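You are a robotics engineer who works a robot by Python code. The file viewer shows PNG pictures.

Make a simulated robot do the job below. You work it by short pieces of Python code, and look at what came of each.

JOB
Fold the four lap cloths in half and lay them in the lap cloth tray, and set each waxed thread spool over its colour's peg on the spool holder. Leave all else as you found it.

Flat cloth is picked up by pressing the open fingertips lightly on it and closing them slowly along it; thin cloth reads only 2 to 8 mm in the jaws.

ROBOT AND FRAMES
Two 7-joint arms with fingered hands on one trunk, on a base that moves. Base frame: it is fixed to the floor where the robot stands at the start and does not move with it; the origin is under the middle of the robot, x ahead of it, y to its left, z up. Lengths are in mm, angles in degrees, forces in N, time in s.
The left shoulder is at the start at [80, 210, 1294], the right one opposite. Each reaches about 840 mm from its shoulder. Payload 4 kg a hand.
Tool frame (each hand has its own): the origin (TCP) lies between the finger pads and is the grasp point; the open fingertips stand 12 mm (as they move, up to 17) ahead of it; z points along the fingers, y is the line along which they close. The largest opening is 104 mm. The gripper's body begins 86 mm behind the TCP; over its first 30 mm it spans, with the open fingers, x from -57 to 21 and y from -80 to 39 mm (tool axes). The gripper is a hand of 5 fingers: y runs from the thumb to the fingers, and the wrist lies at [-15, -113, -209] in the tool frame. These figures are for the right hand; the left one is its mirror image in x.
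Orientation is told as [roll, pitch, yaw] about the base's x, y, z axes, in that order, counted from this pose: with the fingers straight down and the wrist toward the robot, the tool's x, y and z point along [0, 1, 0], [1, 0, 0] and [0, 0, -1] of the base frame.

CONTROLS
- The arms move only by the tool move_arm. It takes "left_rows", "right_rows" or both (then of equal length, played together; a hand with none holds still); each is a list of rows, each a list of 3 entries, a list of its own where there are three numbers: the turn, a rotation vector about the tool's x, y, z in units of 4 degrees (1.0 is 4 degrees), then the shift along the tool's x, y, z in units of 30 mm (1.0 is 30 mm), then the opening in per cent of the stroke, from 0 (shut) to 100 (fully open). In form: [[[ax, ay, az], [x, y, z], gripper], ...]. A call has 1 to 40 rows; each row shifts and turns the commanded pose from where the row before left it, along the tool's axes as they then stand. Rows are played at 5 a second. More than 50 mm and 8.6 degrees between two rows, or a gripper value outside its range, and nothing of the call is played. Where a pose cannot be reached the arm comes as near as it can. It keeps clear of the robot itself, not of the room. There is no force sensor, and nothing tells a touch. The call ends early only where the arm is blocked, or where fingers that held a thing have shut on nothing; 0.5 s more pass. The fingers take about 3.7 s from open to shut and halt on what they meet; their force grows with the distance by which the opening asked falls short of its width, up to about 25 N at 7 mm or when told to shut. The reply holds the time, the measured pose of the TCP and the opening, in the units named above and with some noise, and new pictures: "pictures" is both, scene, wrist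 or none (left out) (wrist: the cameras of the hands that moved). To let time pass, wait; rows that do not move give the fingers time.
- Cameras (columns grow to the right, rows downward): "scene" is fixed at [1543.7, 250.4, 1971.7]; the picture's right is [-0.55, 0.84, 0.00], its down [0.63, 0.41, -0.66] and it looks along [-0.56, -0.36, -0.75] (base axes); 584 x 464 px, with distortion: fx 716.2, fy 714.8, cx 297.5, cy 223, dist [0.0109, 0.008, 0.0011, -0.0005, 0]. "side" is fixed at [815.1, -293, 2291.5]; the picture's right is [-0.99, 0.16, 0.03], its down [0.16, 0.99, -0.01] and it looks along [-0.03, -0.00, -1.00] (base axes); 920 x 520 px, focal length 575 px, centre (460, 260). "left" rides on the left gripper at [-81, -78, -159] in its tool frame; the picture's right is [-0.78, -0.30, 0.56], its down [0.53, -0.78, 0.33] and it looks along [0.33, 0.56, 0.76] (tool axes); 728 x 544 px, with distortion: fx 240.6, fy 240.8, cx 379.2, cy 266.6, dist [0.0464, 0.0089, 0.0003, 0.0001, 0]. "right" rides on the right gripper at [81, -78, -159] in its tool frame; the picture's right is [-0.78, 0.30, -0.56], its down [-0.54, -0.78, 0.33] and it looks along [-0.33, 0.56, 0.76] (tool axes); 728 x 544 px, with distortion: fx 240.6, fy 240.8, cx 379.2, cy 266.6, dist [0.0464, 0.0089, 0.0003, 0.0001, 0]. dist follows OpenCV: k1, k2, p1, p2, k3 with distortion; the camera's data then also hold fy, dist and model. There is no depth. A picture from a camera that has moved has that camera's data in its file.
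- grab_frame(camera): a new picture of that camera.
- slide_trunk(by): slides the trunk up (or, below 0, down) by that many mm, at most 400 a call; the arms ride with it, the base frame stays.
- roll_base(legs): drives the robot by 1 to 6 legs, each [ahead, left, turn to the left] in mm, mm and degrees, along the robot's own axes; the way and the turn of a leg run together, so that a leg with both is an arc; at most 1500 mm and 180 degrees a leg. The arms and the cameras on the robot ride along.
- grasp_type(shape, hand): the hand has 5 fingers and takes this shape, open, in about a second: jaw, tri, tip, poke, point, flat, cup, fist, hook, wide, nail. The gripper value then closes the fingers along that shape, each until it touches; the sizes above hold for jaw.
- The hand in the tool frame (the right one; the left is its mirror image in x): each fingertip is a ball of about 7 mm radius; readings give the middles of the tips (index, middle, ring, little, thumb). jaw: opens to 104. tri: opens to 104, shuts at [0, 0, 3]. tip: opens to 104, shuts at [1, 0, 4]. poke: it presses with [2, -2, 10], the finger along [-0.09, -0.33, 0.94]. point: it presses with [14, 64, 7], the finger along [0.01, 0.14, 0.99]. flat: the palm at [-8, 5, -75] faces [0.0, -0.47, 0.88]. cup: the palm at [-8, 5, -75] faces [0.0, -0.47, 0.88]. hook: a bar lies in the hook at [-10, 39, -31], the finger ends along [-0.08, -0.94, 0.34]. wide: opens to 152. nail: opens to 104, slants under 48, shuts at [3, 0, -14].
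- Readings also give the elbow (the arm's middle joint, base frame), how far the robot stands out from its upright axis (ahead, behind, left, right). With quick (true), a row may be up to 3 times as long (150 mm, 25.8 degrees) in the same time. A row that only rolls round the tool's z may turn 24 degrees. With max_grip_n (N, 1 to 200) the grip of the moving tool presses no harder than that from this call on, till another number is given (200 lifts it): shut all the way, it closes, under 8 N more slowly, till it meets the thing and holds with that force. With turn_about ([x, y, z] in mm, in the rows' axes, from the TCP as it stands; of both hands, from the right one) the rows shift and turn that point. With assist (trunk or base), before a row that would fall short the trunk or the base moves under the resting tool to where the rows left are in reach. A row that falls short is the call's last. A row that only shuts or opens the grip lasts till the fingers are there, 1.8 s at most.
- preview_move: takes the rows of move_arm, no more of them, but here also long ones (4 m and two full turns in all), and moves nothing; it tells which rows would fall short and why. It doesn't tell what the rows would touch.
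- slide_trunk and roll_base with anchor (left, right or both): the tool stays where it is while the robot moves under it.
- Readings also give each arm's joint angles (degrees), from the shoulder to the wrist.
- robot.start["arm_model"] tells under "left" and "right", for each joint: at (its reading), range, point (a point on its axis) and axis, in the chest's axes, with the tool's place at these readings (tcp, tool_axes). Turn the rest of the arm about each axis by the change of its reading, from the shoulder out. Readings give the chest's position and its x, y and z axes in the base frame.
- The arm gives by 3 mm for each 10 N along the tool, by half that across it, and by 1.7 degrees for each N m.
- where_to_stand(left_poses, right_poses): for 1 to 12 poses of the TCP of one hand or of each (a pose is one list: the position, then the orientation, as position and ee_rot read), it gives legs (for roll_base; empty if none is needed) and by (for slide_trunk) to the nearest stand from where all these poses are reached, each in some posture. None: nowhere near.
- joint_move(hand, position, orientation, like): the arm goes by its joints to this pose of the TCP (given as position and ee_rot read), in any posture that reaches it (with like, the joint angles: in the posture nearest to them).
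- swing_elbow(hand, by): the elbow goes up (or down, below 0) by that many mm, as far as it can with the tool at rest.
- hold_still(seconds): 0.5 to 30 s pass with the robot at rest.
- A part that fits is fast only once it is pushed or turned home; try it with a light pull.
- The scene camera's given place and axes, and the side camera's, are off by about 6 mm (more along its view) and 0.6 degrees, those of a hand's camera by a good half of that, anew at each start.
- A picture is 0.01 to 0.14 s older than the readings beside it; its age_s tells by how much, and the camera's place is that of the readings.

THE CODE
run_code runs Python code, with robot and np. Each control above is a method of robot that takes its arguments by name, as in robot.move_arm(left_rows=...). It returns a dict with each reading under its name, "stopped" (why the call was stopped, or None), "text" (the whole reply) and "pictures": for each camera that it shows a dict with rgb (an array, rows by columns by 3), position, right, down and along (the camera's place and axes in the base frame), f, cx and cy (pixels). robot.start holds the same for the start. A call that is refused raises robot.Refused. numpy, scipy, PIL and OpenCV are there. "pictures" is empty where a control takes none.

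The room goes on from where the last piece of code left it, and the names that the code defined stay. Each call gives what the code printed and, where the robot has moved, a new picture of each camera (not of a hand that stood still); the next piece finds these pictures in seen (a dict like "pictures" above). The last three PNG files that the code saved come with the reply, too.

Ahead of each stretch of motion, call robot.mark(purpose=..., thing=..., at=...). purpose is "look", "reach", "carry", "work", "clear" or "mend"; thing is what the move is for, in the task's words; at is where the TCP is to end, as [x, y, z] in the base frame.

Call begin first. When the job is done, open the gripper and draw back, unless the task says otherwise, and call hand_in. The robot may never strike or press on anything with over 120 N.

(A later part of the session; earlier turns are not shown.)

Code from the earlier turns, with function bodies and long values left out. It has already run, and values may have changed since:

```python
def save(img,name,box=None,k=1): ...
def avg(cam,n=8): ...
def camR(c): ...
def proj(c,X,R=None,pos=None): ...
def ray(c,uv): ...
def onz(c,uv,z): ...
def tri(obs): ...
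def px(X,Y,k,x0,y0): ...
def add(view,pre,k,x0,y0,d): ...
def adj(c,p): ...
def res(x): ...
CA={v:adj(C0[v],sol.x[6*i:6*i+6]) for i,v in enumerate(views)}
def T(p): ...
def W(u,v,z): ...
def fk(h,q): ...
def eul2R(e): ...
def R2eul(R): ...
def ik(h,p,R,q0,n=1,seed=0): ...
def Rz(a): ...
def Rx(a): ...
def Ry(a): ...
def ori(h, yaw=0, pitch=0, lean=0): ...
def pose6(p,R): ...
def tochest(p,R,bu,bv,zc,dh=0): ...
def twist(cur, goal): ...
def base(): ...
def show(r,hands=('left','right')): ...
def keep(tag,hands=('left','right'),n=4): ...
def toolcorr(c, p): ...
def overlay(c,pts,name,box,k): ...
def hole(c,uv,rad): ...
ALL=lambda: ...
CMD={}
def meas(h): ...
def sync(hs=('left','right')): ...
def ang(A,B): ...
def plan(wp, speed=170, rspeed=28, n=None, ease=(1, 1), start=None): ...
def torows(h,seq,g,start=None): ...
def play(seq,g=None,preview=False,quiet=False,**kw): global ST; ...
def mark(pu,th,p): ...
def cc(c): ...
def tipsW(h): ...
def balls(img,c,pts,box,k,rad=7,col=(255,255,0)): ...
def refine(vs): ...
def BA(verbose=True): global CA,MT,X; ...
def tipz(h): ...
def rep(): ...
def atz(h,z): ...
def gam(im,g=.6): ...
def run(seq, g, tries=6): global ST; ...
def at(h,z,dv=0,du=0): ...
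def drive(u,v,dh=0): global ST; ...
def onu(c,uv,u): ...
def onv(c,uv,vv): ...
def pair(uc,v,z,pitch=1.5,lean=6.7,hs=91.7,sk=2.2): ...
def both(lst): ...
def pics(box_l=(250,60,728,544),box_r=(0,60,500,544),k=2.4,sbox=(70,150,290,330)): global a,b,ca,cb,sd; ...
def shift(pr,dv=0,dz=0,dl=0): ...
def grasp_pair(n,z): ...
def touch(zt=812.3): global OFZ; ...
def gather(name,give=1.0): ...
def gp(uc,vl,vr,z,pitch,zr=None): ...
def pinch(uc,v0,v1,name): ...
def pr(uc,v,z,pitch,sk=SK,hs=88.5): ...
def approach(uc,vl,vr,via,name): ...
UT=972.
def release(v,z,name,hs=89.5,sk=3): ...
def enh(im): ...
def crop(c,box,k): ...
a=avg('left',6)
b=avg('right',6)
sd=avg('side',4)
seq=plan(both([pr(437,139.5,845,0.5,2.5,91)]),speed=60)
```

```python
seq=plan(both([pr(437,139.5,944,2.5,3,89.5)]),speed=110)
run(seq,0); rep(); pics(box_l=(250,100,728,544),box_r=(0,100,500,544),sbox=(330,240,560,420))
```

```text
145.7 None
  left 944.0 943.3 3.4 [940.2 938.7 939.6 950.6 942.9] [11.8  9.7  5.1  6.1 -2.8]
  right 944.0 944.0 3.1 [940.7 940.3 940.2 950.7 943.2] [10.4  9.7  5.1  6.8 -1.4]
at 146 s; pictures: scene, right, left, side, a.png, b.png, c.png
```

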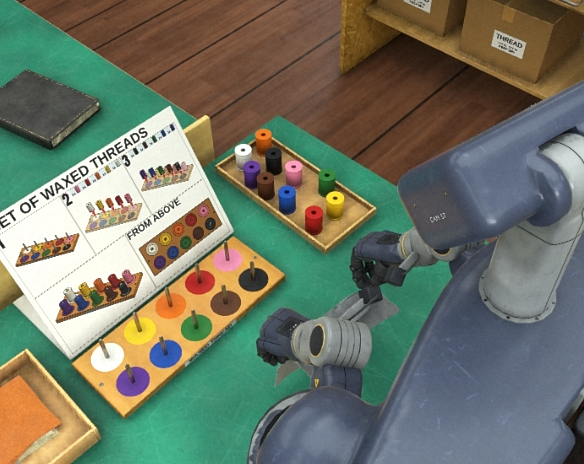

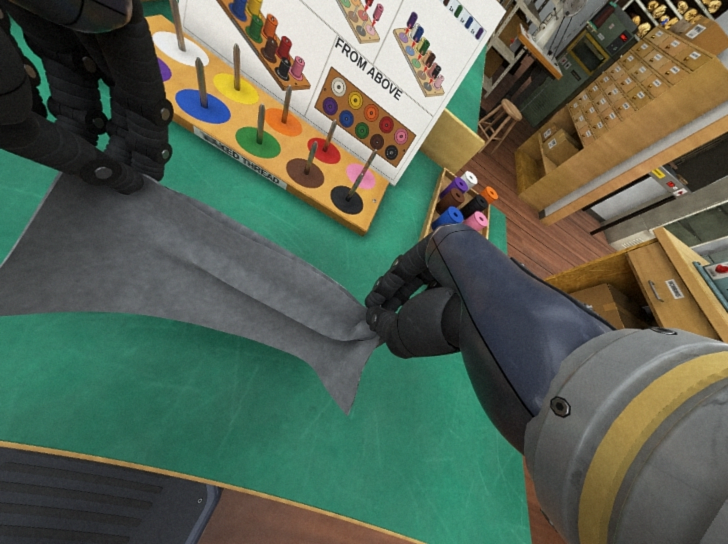

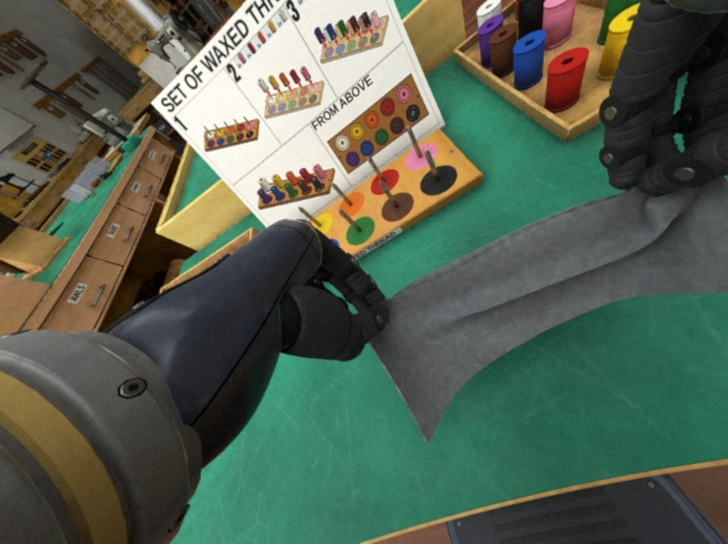

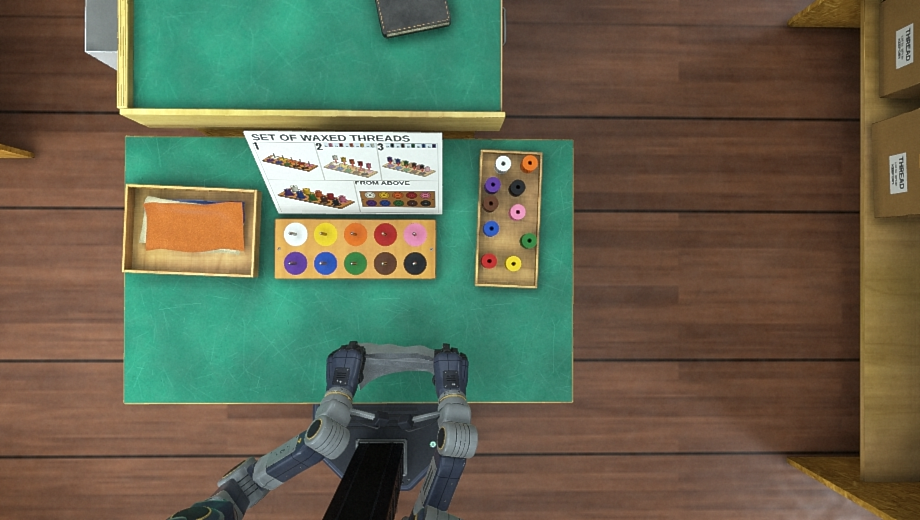

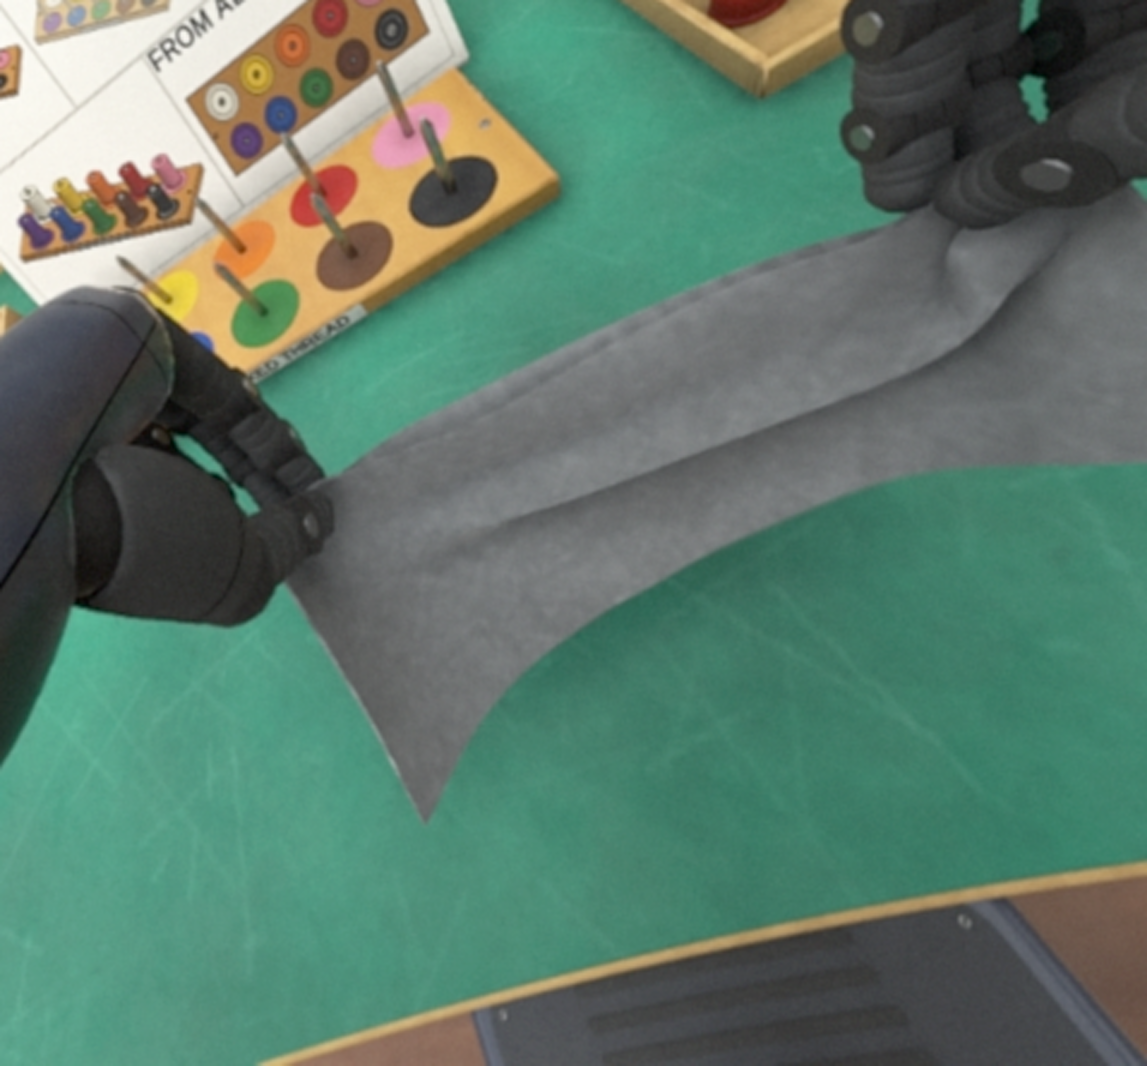

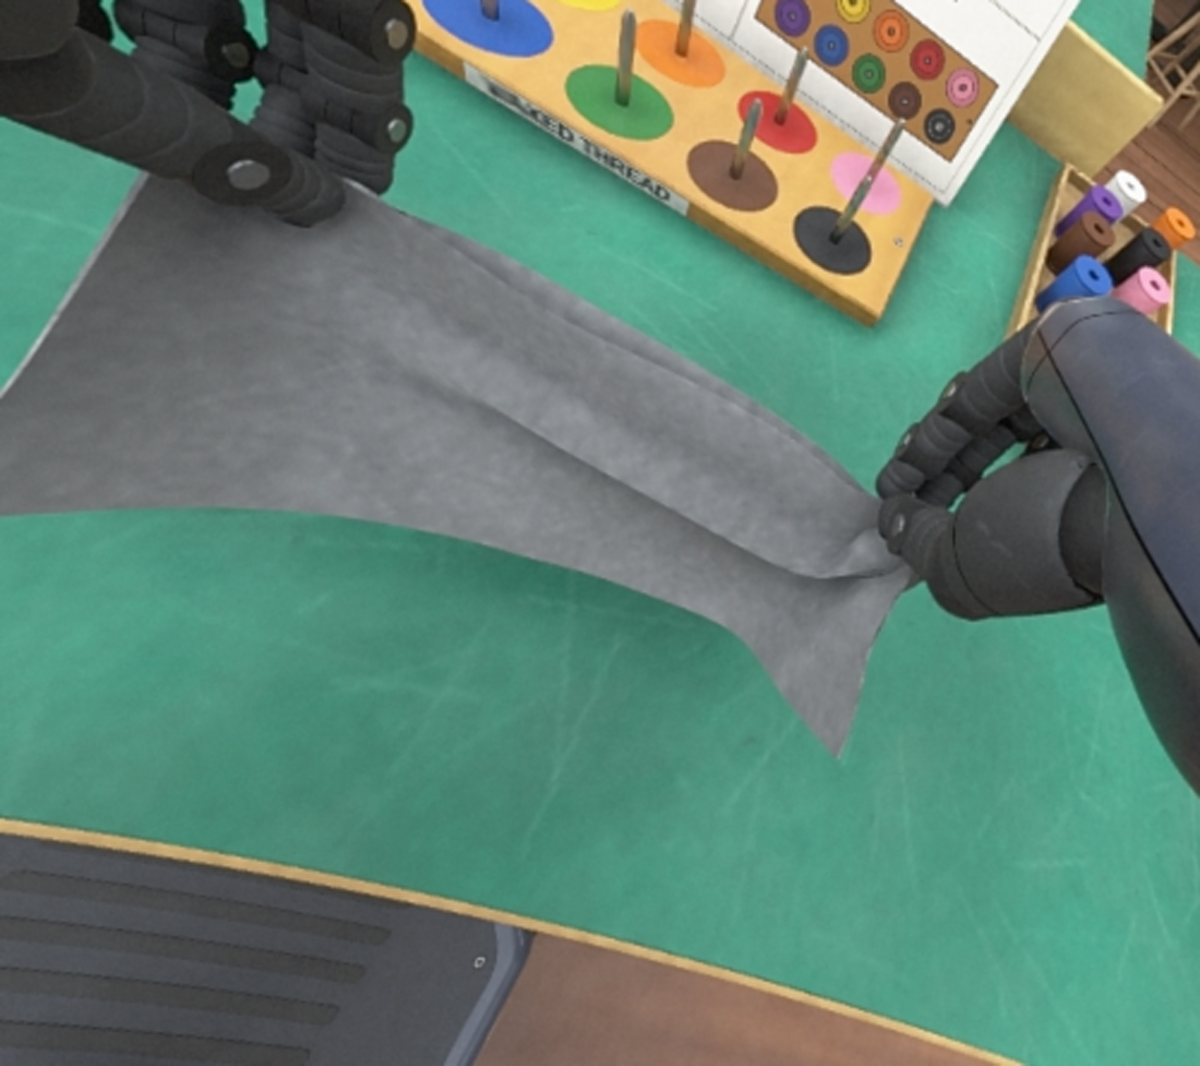

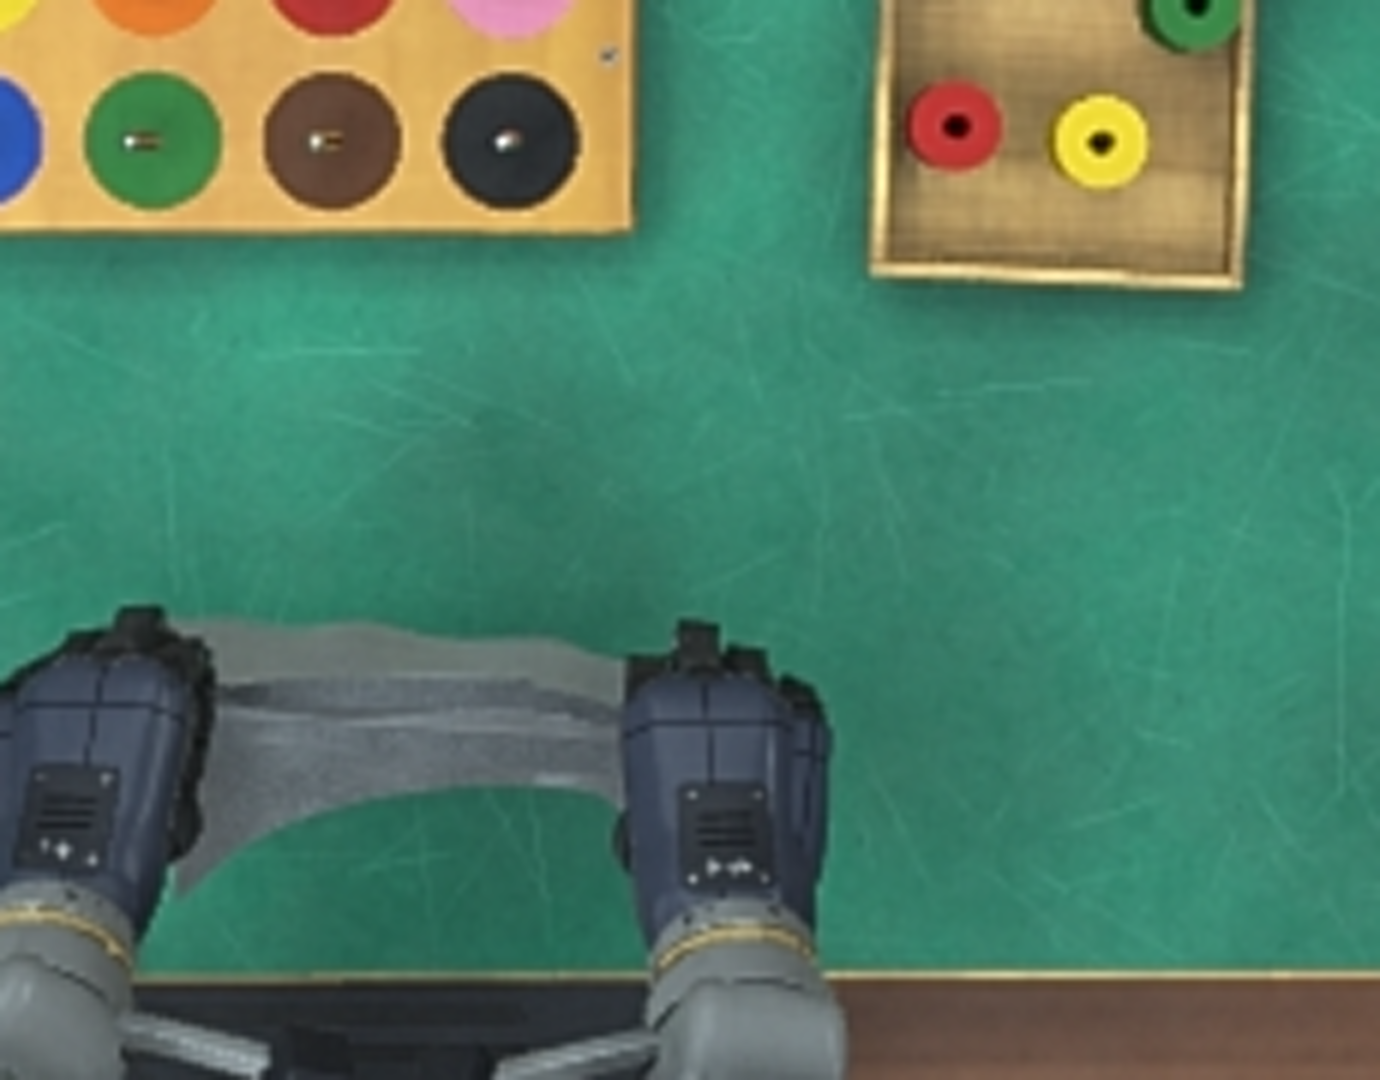

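```python
sc=avg('scene',4); save(gam(sc['rgb'],.8),'a.png',(250,220,430,410),6)
save(gam(sd['rgb'],.8),'b.png',(320,325,480,405),9)
```

```text
at 148 s; pictures: a.png, b.png
```

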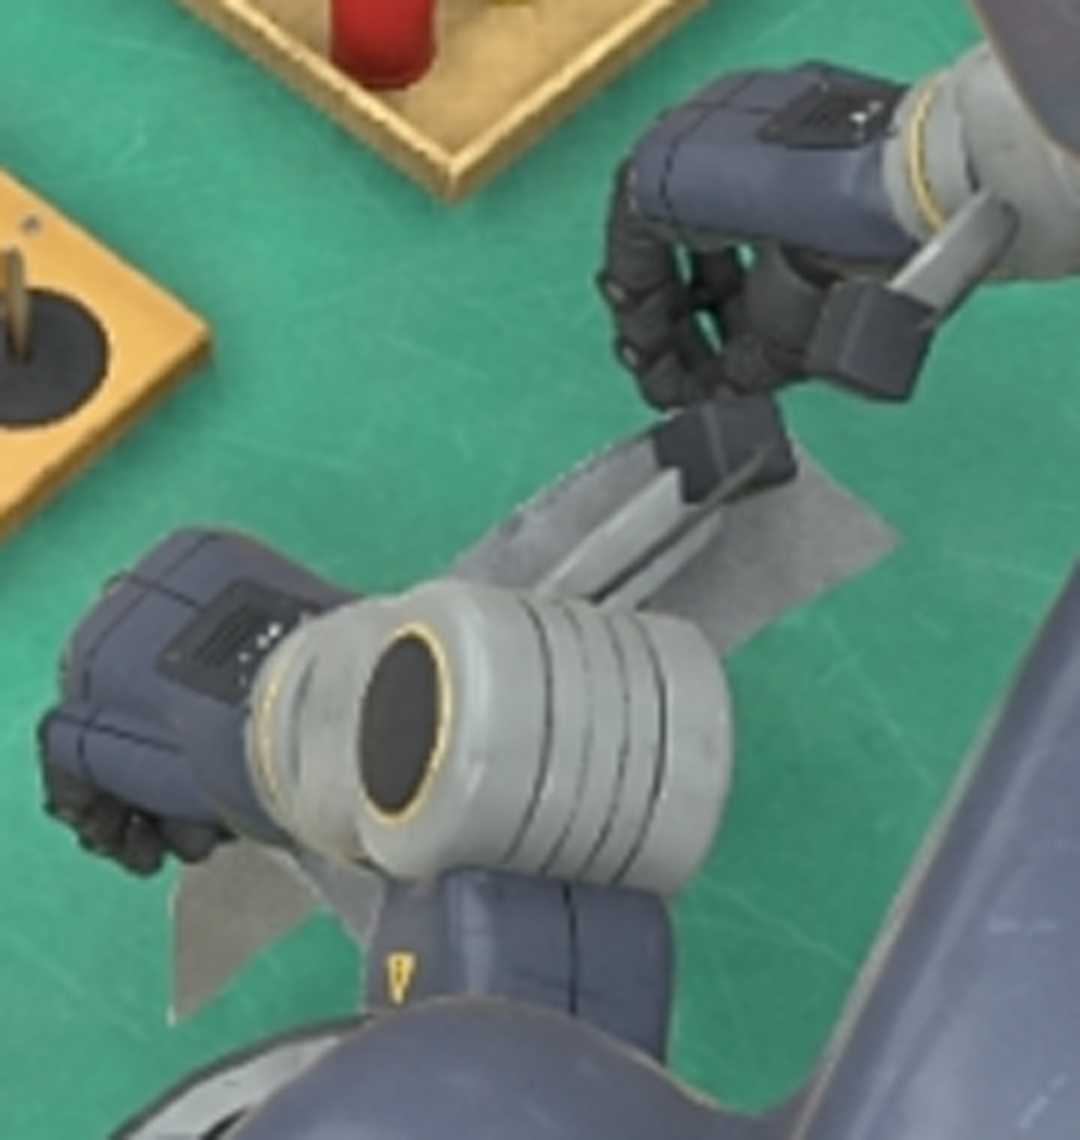

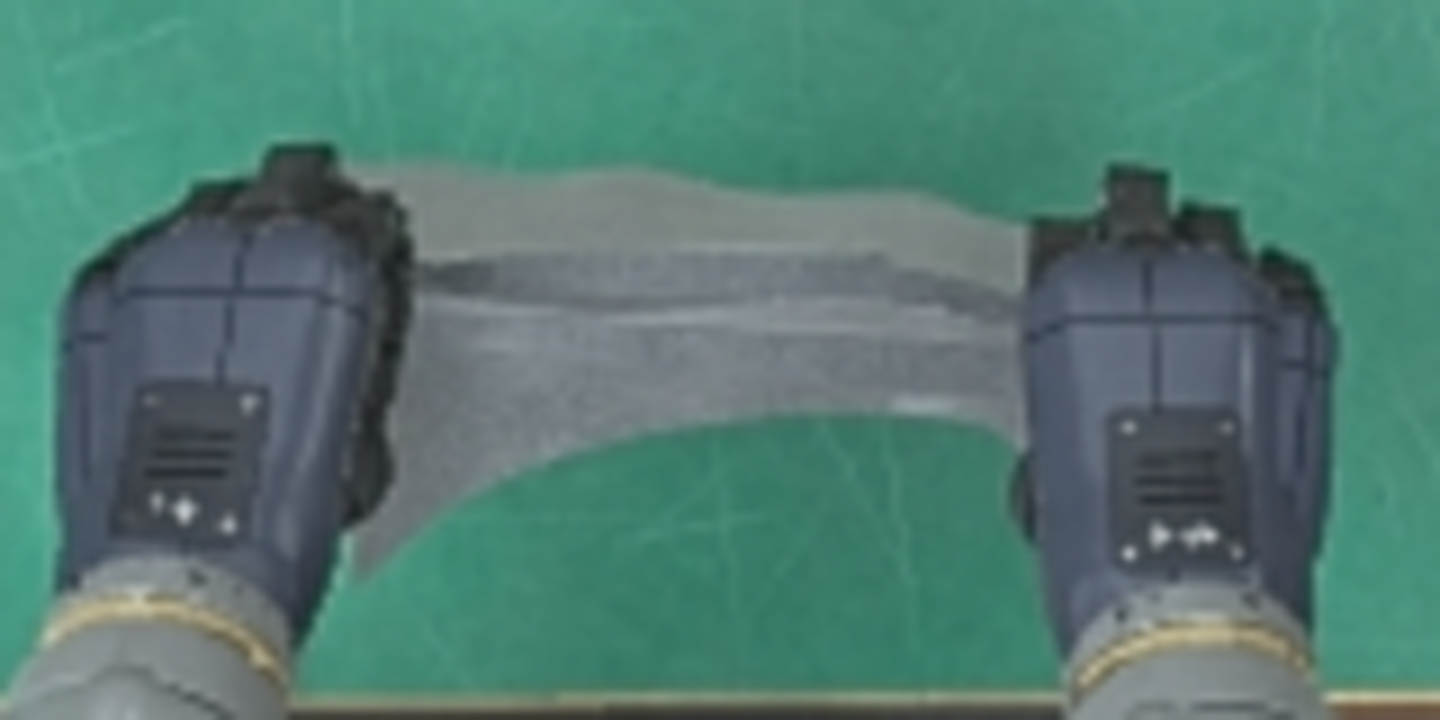

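```python
print('hand' in a, 'hand' in b)
a['hand']='left'; b['hand']='right'; ca,cb=cc(a),cc(b)
FL=T(tri([(ca,px(428,823,2.4,250,100)),(CA['side'],px(357,585,9,320,325))]))
FRc=T(tri([(cb,px(838,758,2.4,0,100)),(CA['scene'],px(904,540,6,250,220))]))
print('FL',FL,'FR',FRc)
for u in(550,555,560): print('BL',onu(CA['scene'],px(172,1024,6,250,220),u))
for z in (830,845): print('back hem',[T(onz(CA['side'],px(X_,Y_,9,320,325),z)[0]).round(0) for X_,Y_ in[(350,162),(640,168),(900,190),(1020,220)]])
print('mid front hem',T(tri([(ca,px(700,560,2.4,250,100)),(CA['side'],px(760,415,9,320,325))])))
print(T(CMD['left'][0]),T(CMD['right'][0]))
```

```text
False False
FL [541.58  56.41 892.  ] FR [335.54  68.06 923.32]
BL [550.   162.48 808.53]
BL [555.   157.13 822.54]
BL [560.   151.78 836.55]
back hem [array([553., 162., 830.]), array([472., 160., 830.]), array([398., 154., 830.]), array([364., 145., 830.])]
back hem [array([551., 164., 845.]), array([470., 162., 845.]), array([398., 156., 845.]), array([364., 148., 845.])]
mid front hem [432.68  97.55 873.1 ]
[526.5 142.5 944. ] [347.5 136.5 944. ]
at 148 s; pictures: none, as the robot has not moved
```

```python
mark('carry','grey lap cloth',pr(UT,478,857,3,3,89.5)['left'][0])
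drive(850,-200); print(T(CMD['left'][0]),T(CMD['right'][0]))
```

```text
t 149.9 stopped None base [1425.2, 185.9, -99.6] [ 856. -202.] chest z 1293.9
left [822.7 143.3 943.3] rpy [-6.8 -2.4  0.1] open 3.4 q [-87.   1.  33. 116. -28. -86.  51.] elbow [1077. -131.  994.]
right [644.1 137.7 943.4] rpy [ 6.7 -2.6 -0.2] open 3.1 q [ 22. -23.  -5. 133.  15. -73. -16.] elbow [ 695. -249. 1027.]
[822.65 143.3  943.3 ] [644.1  137.68 943.4 ]
at 150 s; pictures: scene, right, left, side
```

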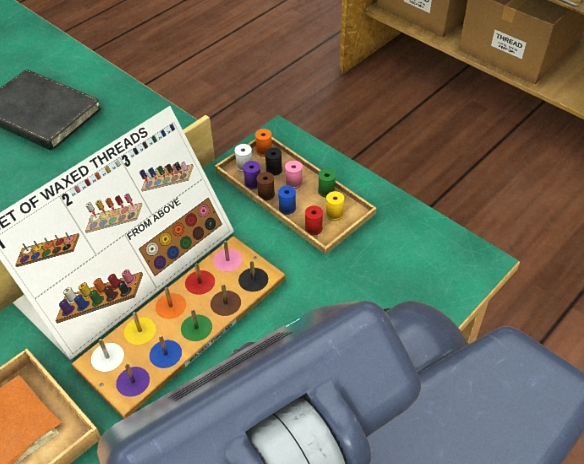

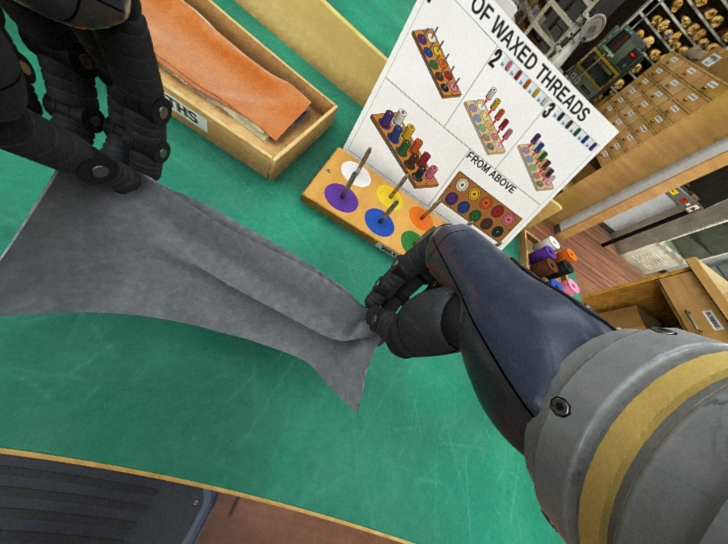

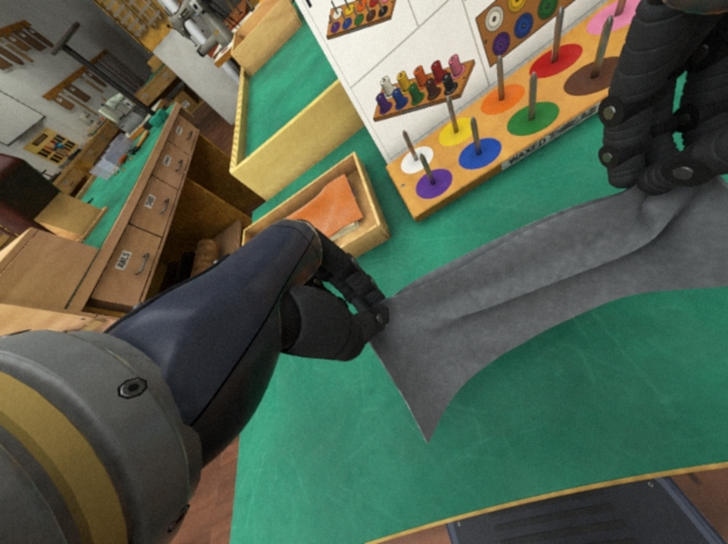

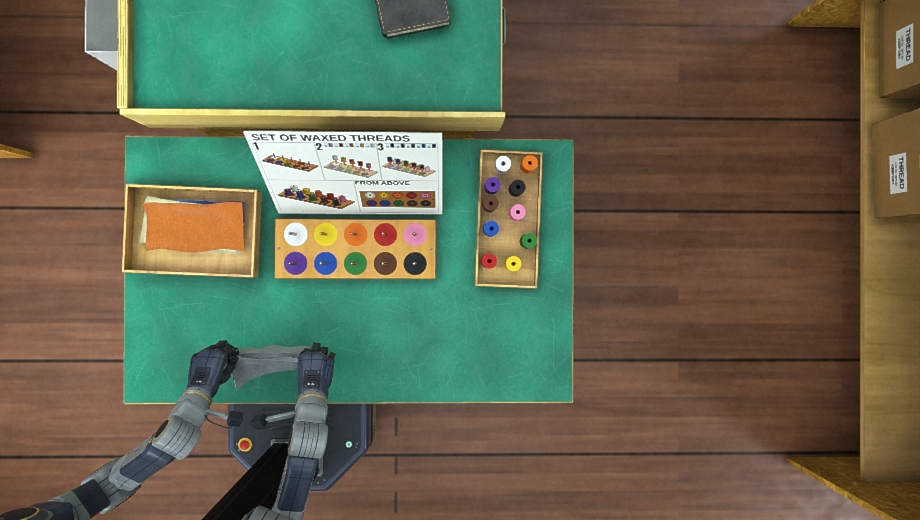

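```python
hs=89.5
s1=plan(both([pr(790,165,950,5,3,hs),pr(910,225,951,6,3,hs),pr(UT-4,280,944,6,3,hs),pr(UT,315,937,6,3,hs)]),speed=130,ease=(1,0))
st={h:s1[h][-1] for h in s1}
s2=plan(both([pr(UT,v_,z_,p_,3,hs) for v_,z_,p_ in[(353,932,6),(398,923,6),(437,908,5),(452,894,5),(469,873,4),(479,857,3)]]),speed=90,ease=(0,1),start=st)
seq={h:s1[h]+s2[h] for h in s1}; print(len(seq['left']))
play(seq,0,preview=True)
```

```text
26
PREVIEW 26 rows: ok
at 151 s; pictures: scene, side
```

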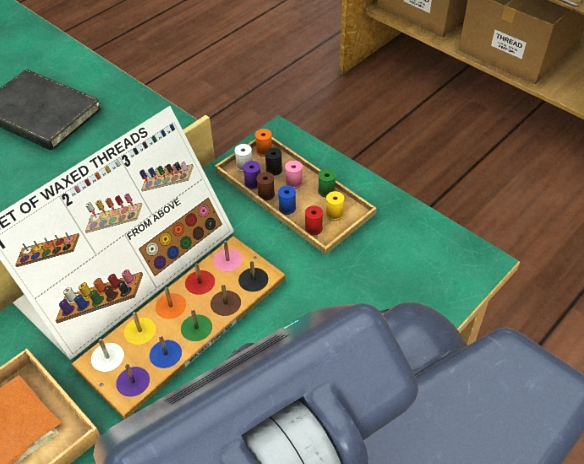

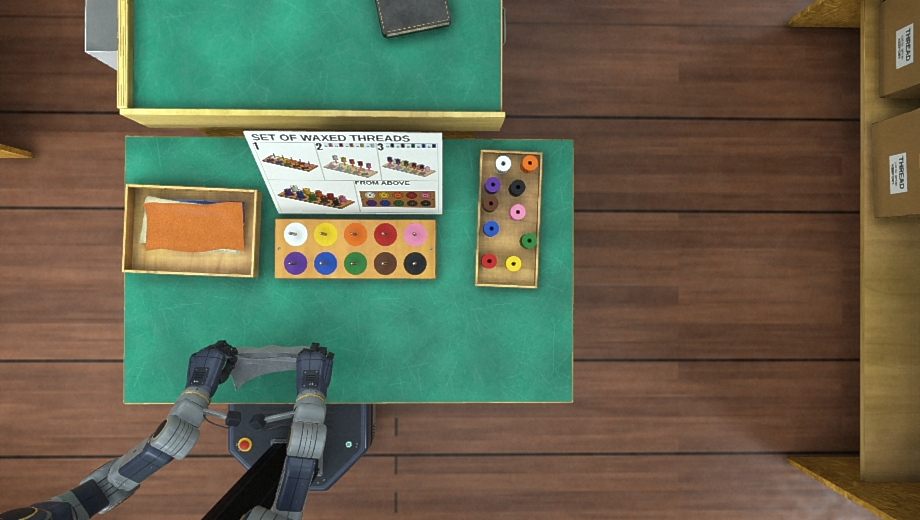

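```python
play(seq,0,quiet=True); rep(); pics(box_l=(250,100,728,544),box_r=(0,100,500,544),sbox=(90,160,290,310))
```

```text
157.3 None
  left 857.0 856.6 1.8 [851.8 852.1 853.1 863.7 855.2] [11.7  9.7  2.8  5.7 -2.7]
  right 857.0 858.0 3.1 [854.9 854.5 854.5 865.1 857.1] [10.4  9.7  5.1  6.8 -1.4]
at 157 s; pictures: scene, right, left, side, a.png, b.png, c.png
```

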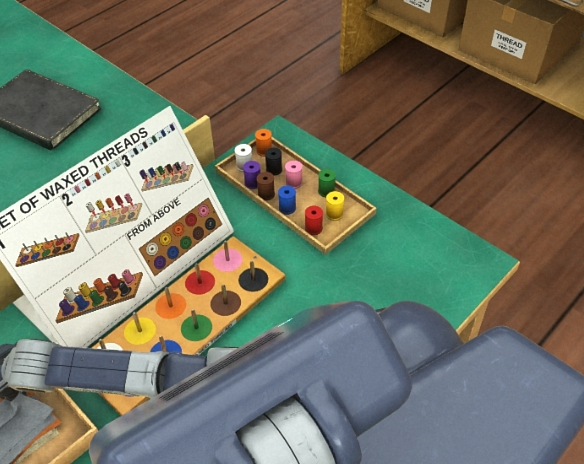

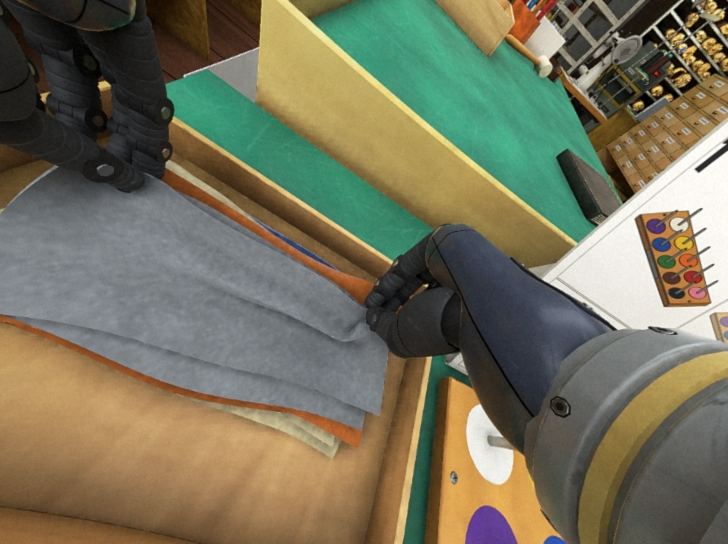

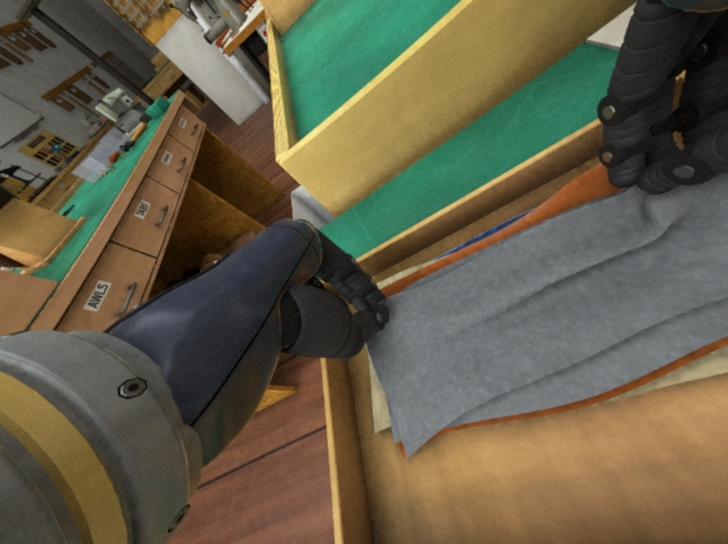

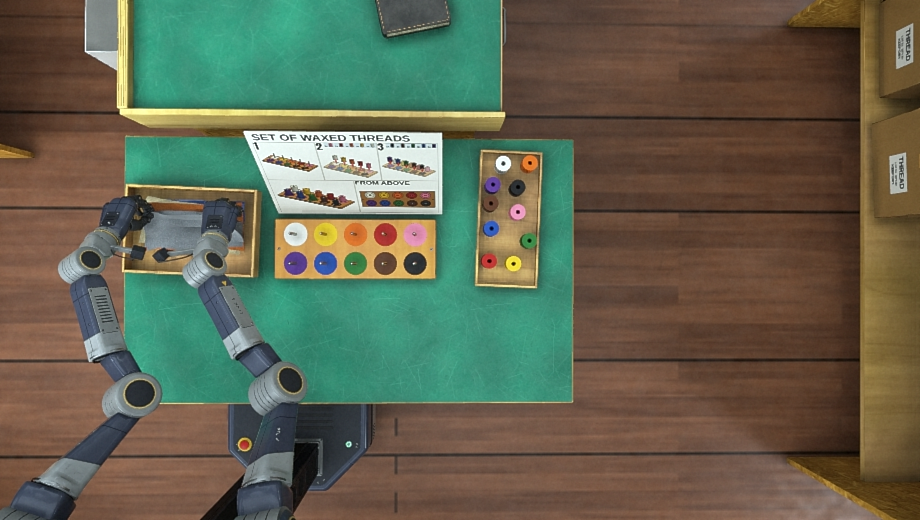

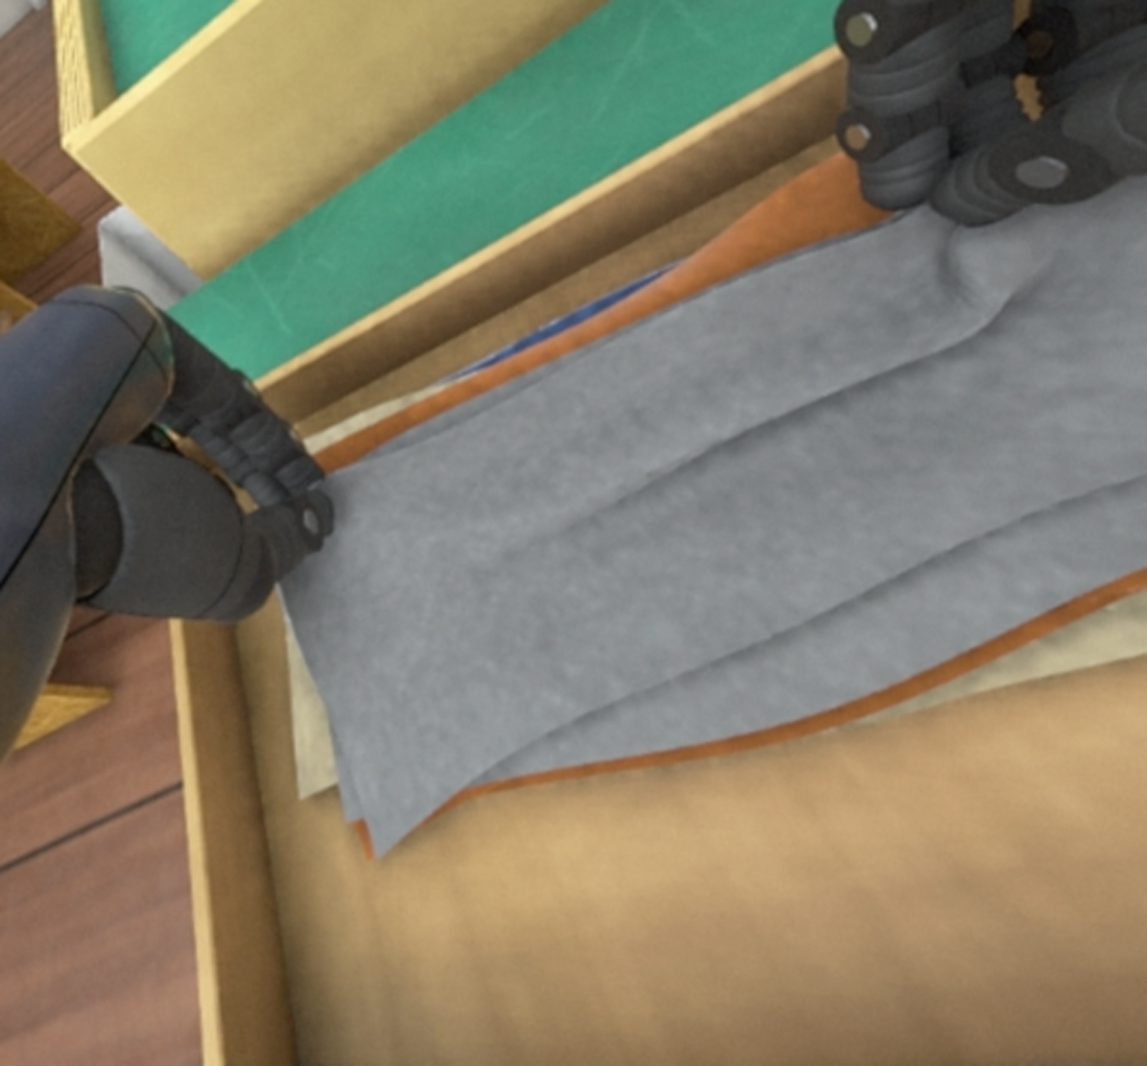

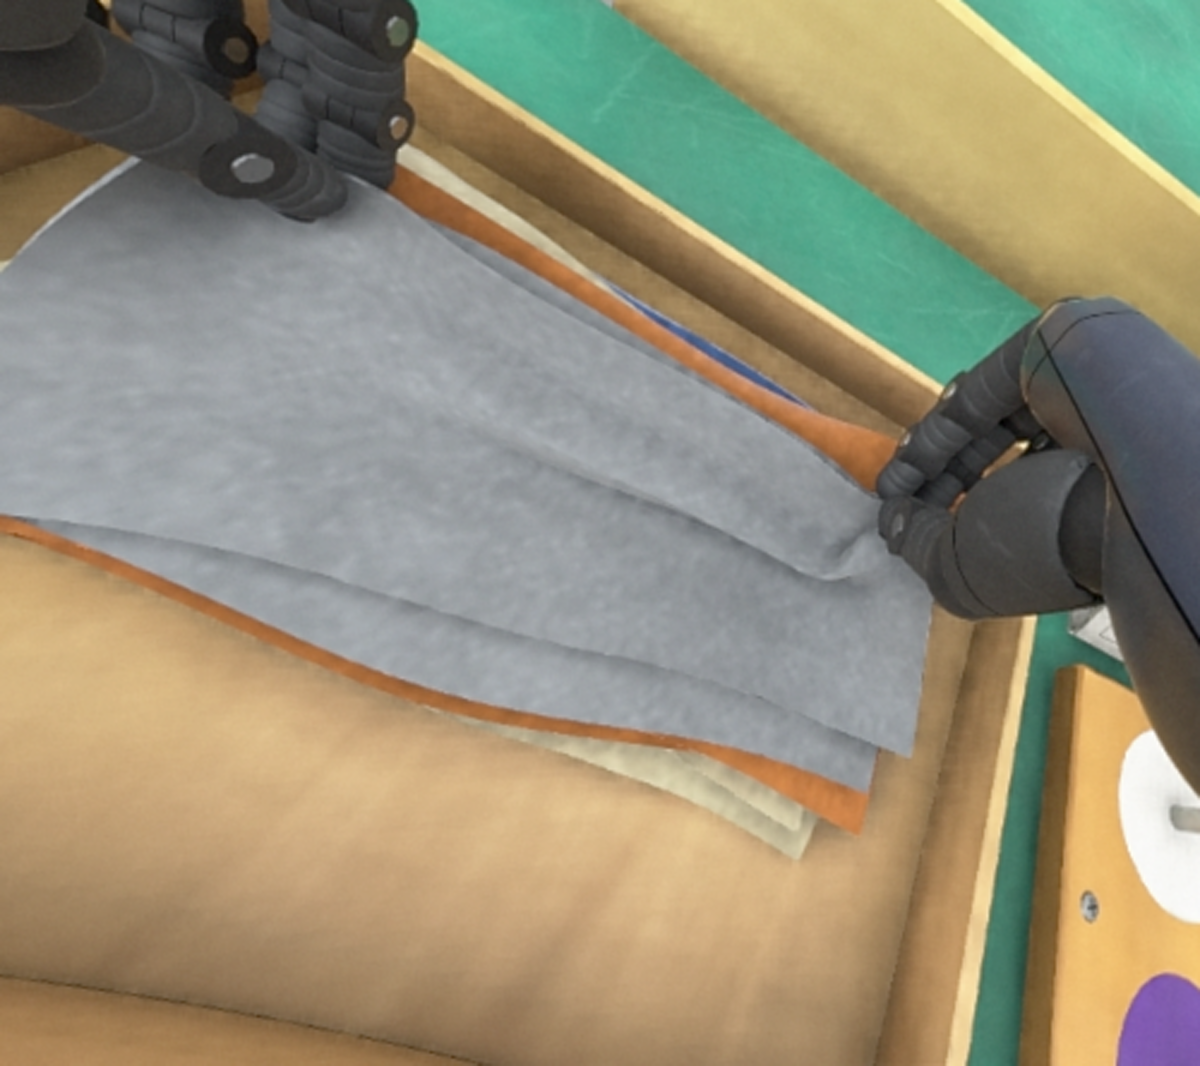

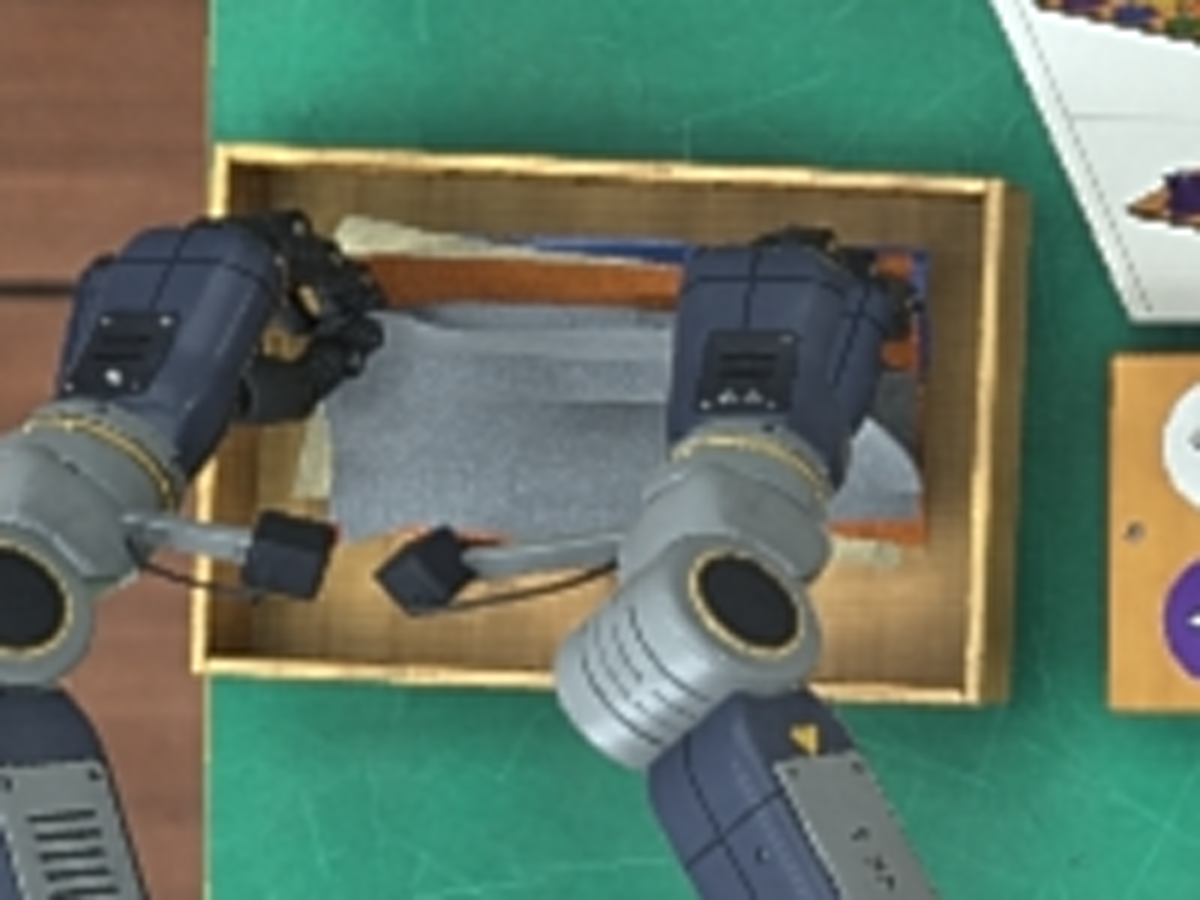

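```python
release(479,857,'grey'); rep(); pics(box_l=(250,100,728,544),box_r=(0,100,500,544),sbox=(90,160,290,310))
```

```text
159.3 None
  left 894.0 893.9 46.2 [893.1 890.9 893.  902.8 889.1] [ 29.9  31.1  30.7  32.8 -31.1]
  right 894.0 894.5 45.4 [894.3 891.9 893.  904.1 888.1] [ 30.   30.5  30.6  33.3 -31.6]
at 159 s; pictures: scene, right, left, side, a.png, b.png, c.png
```

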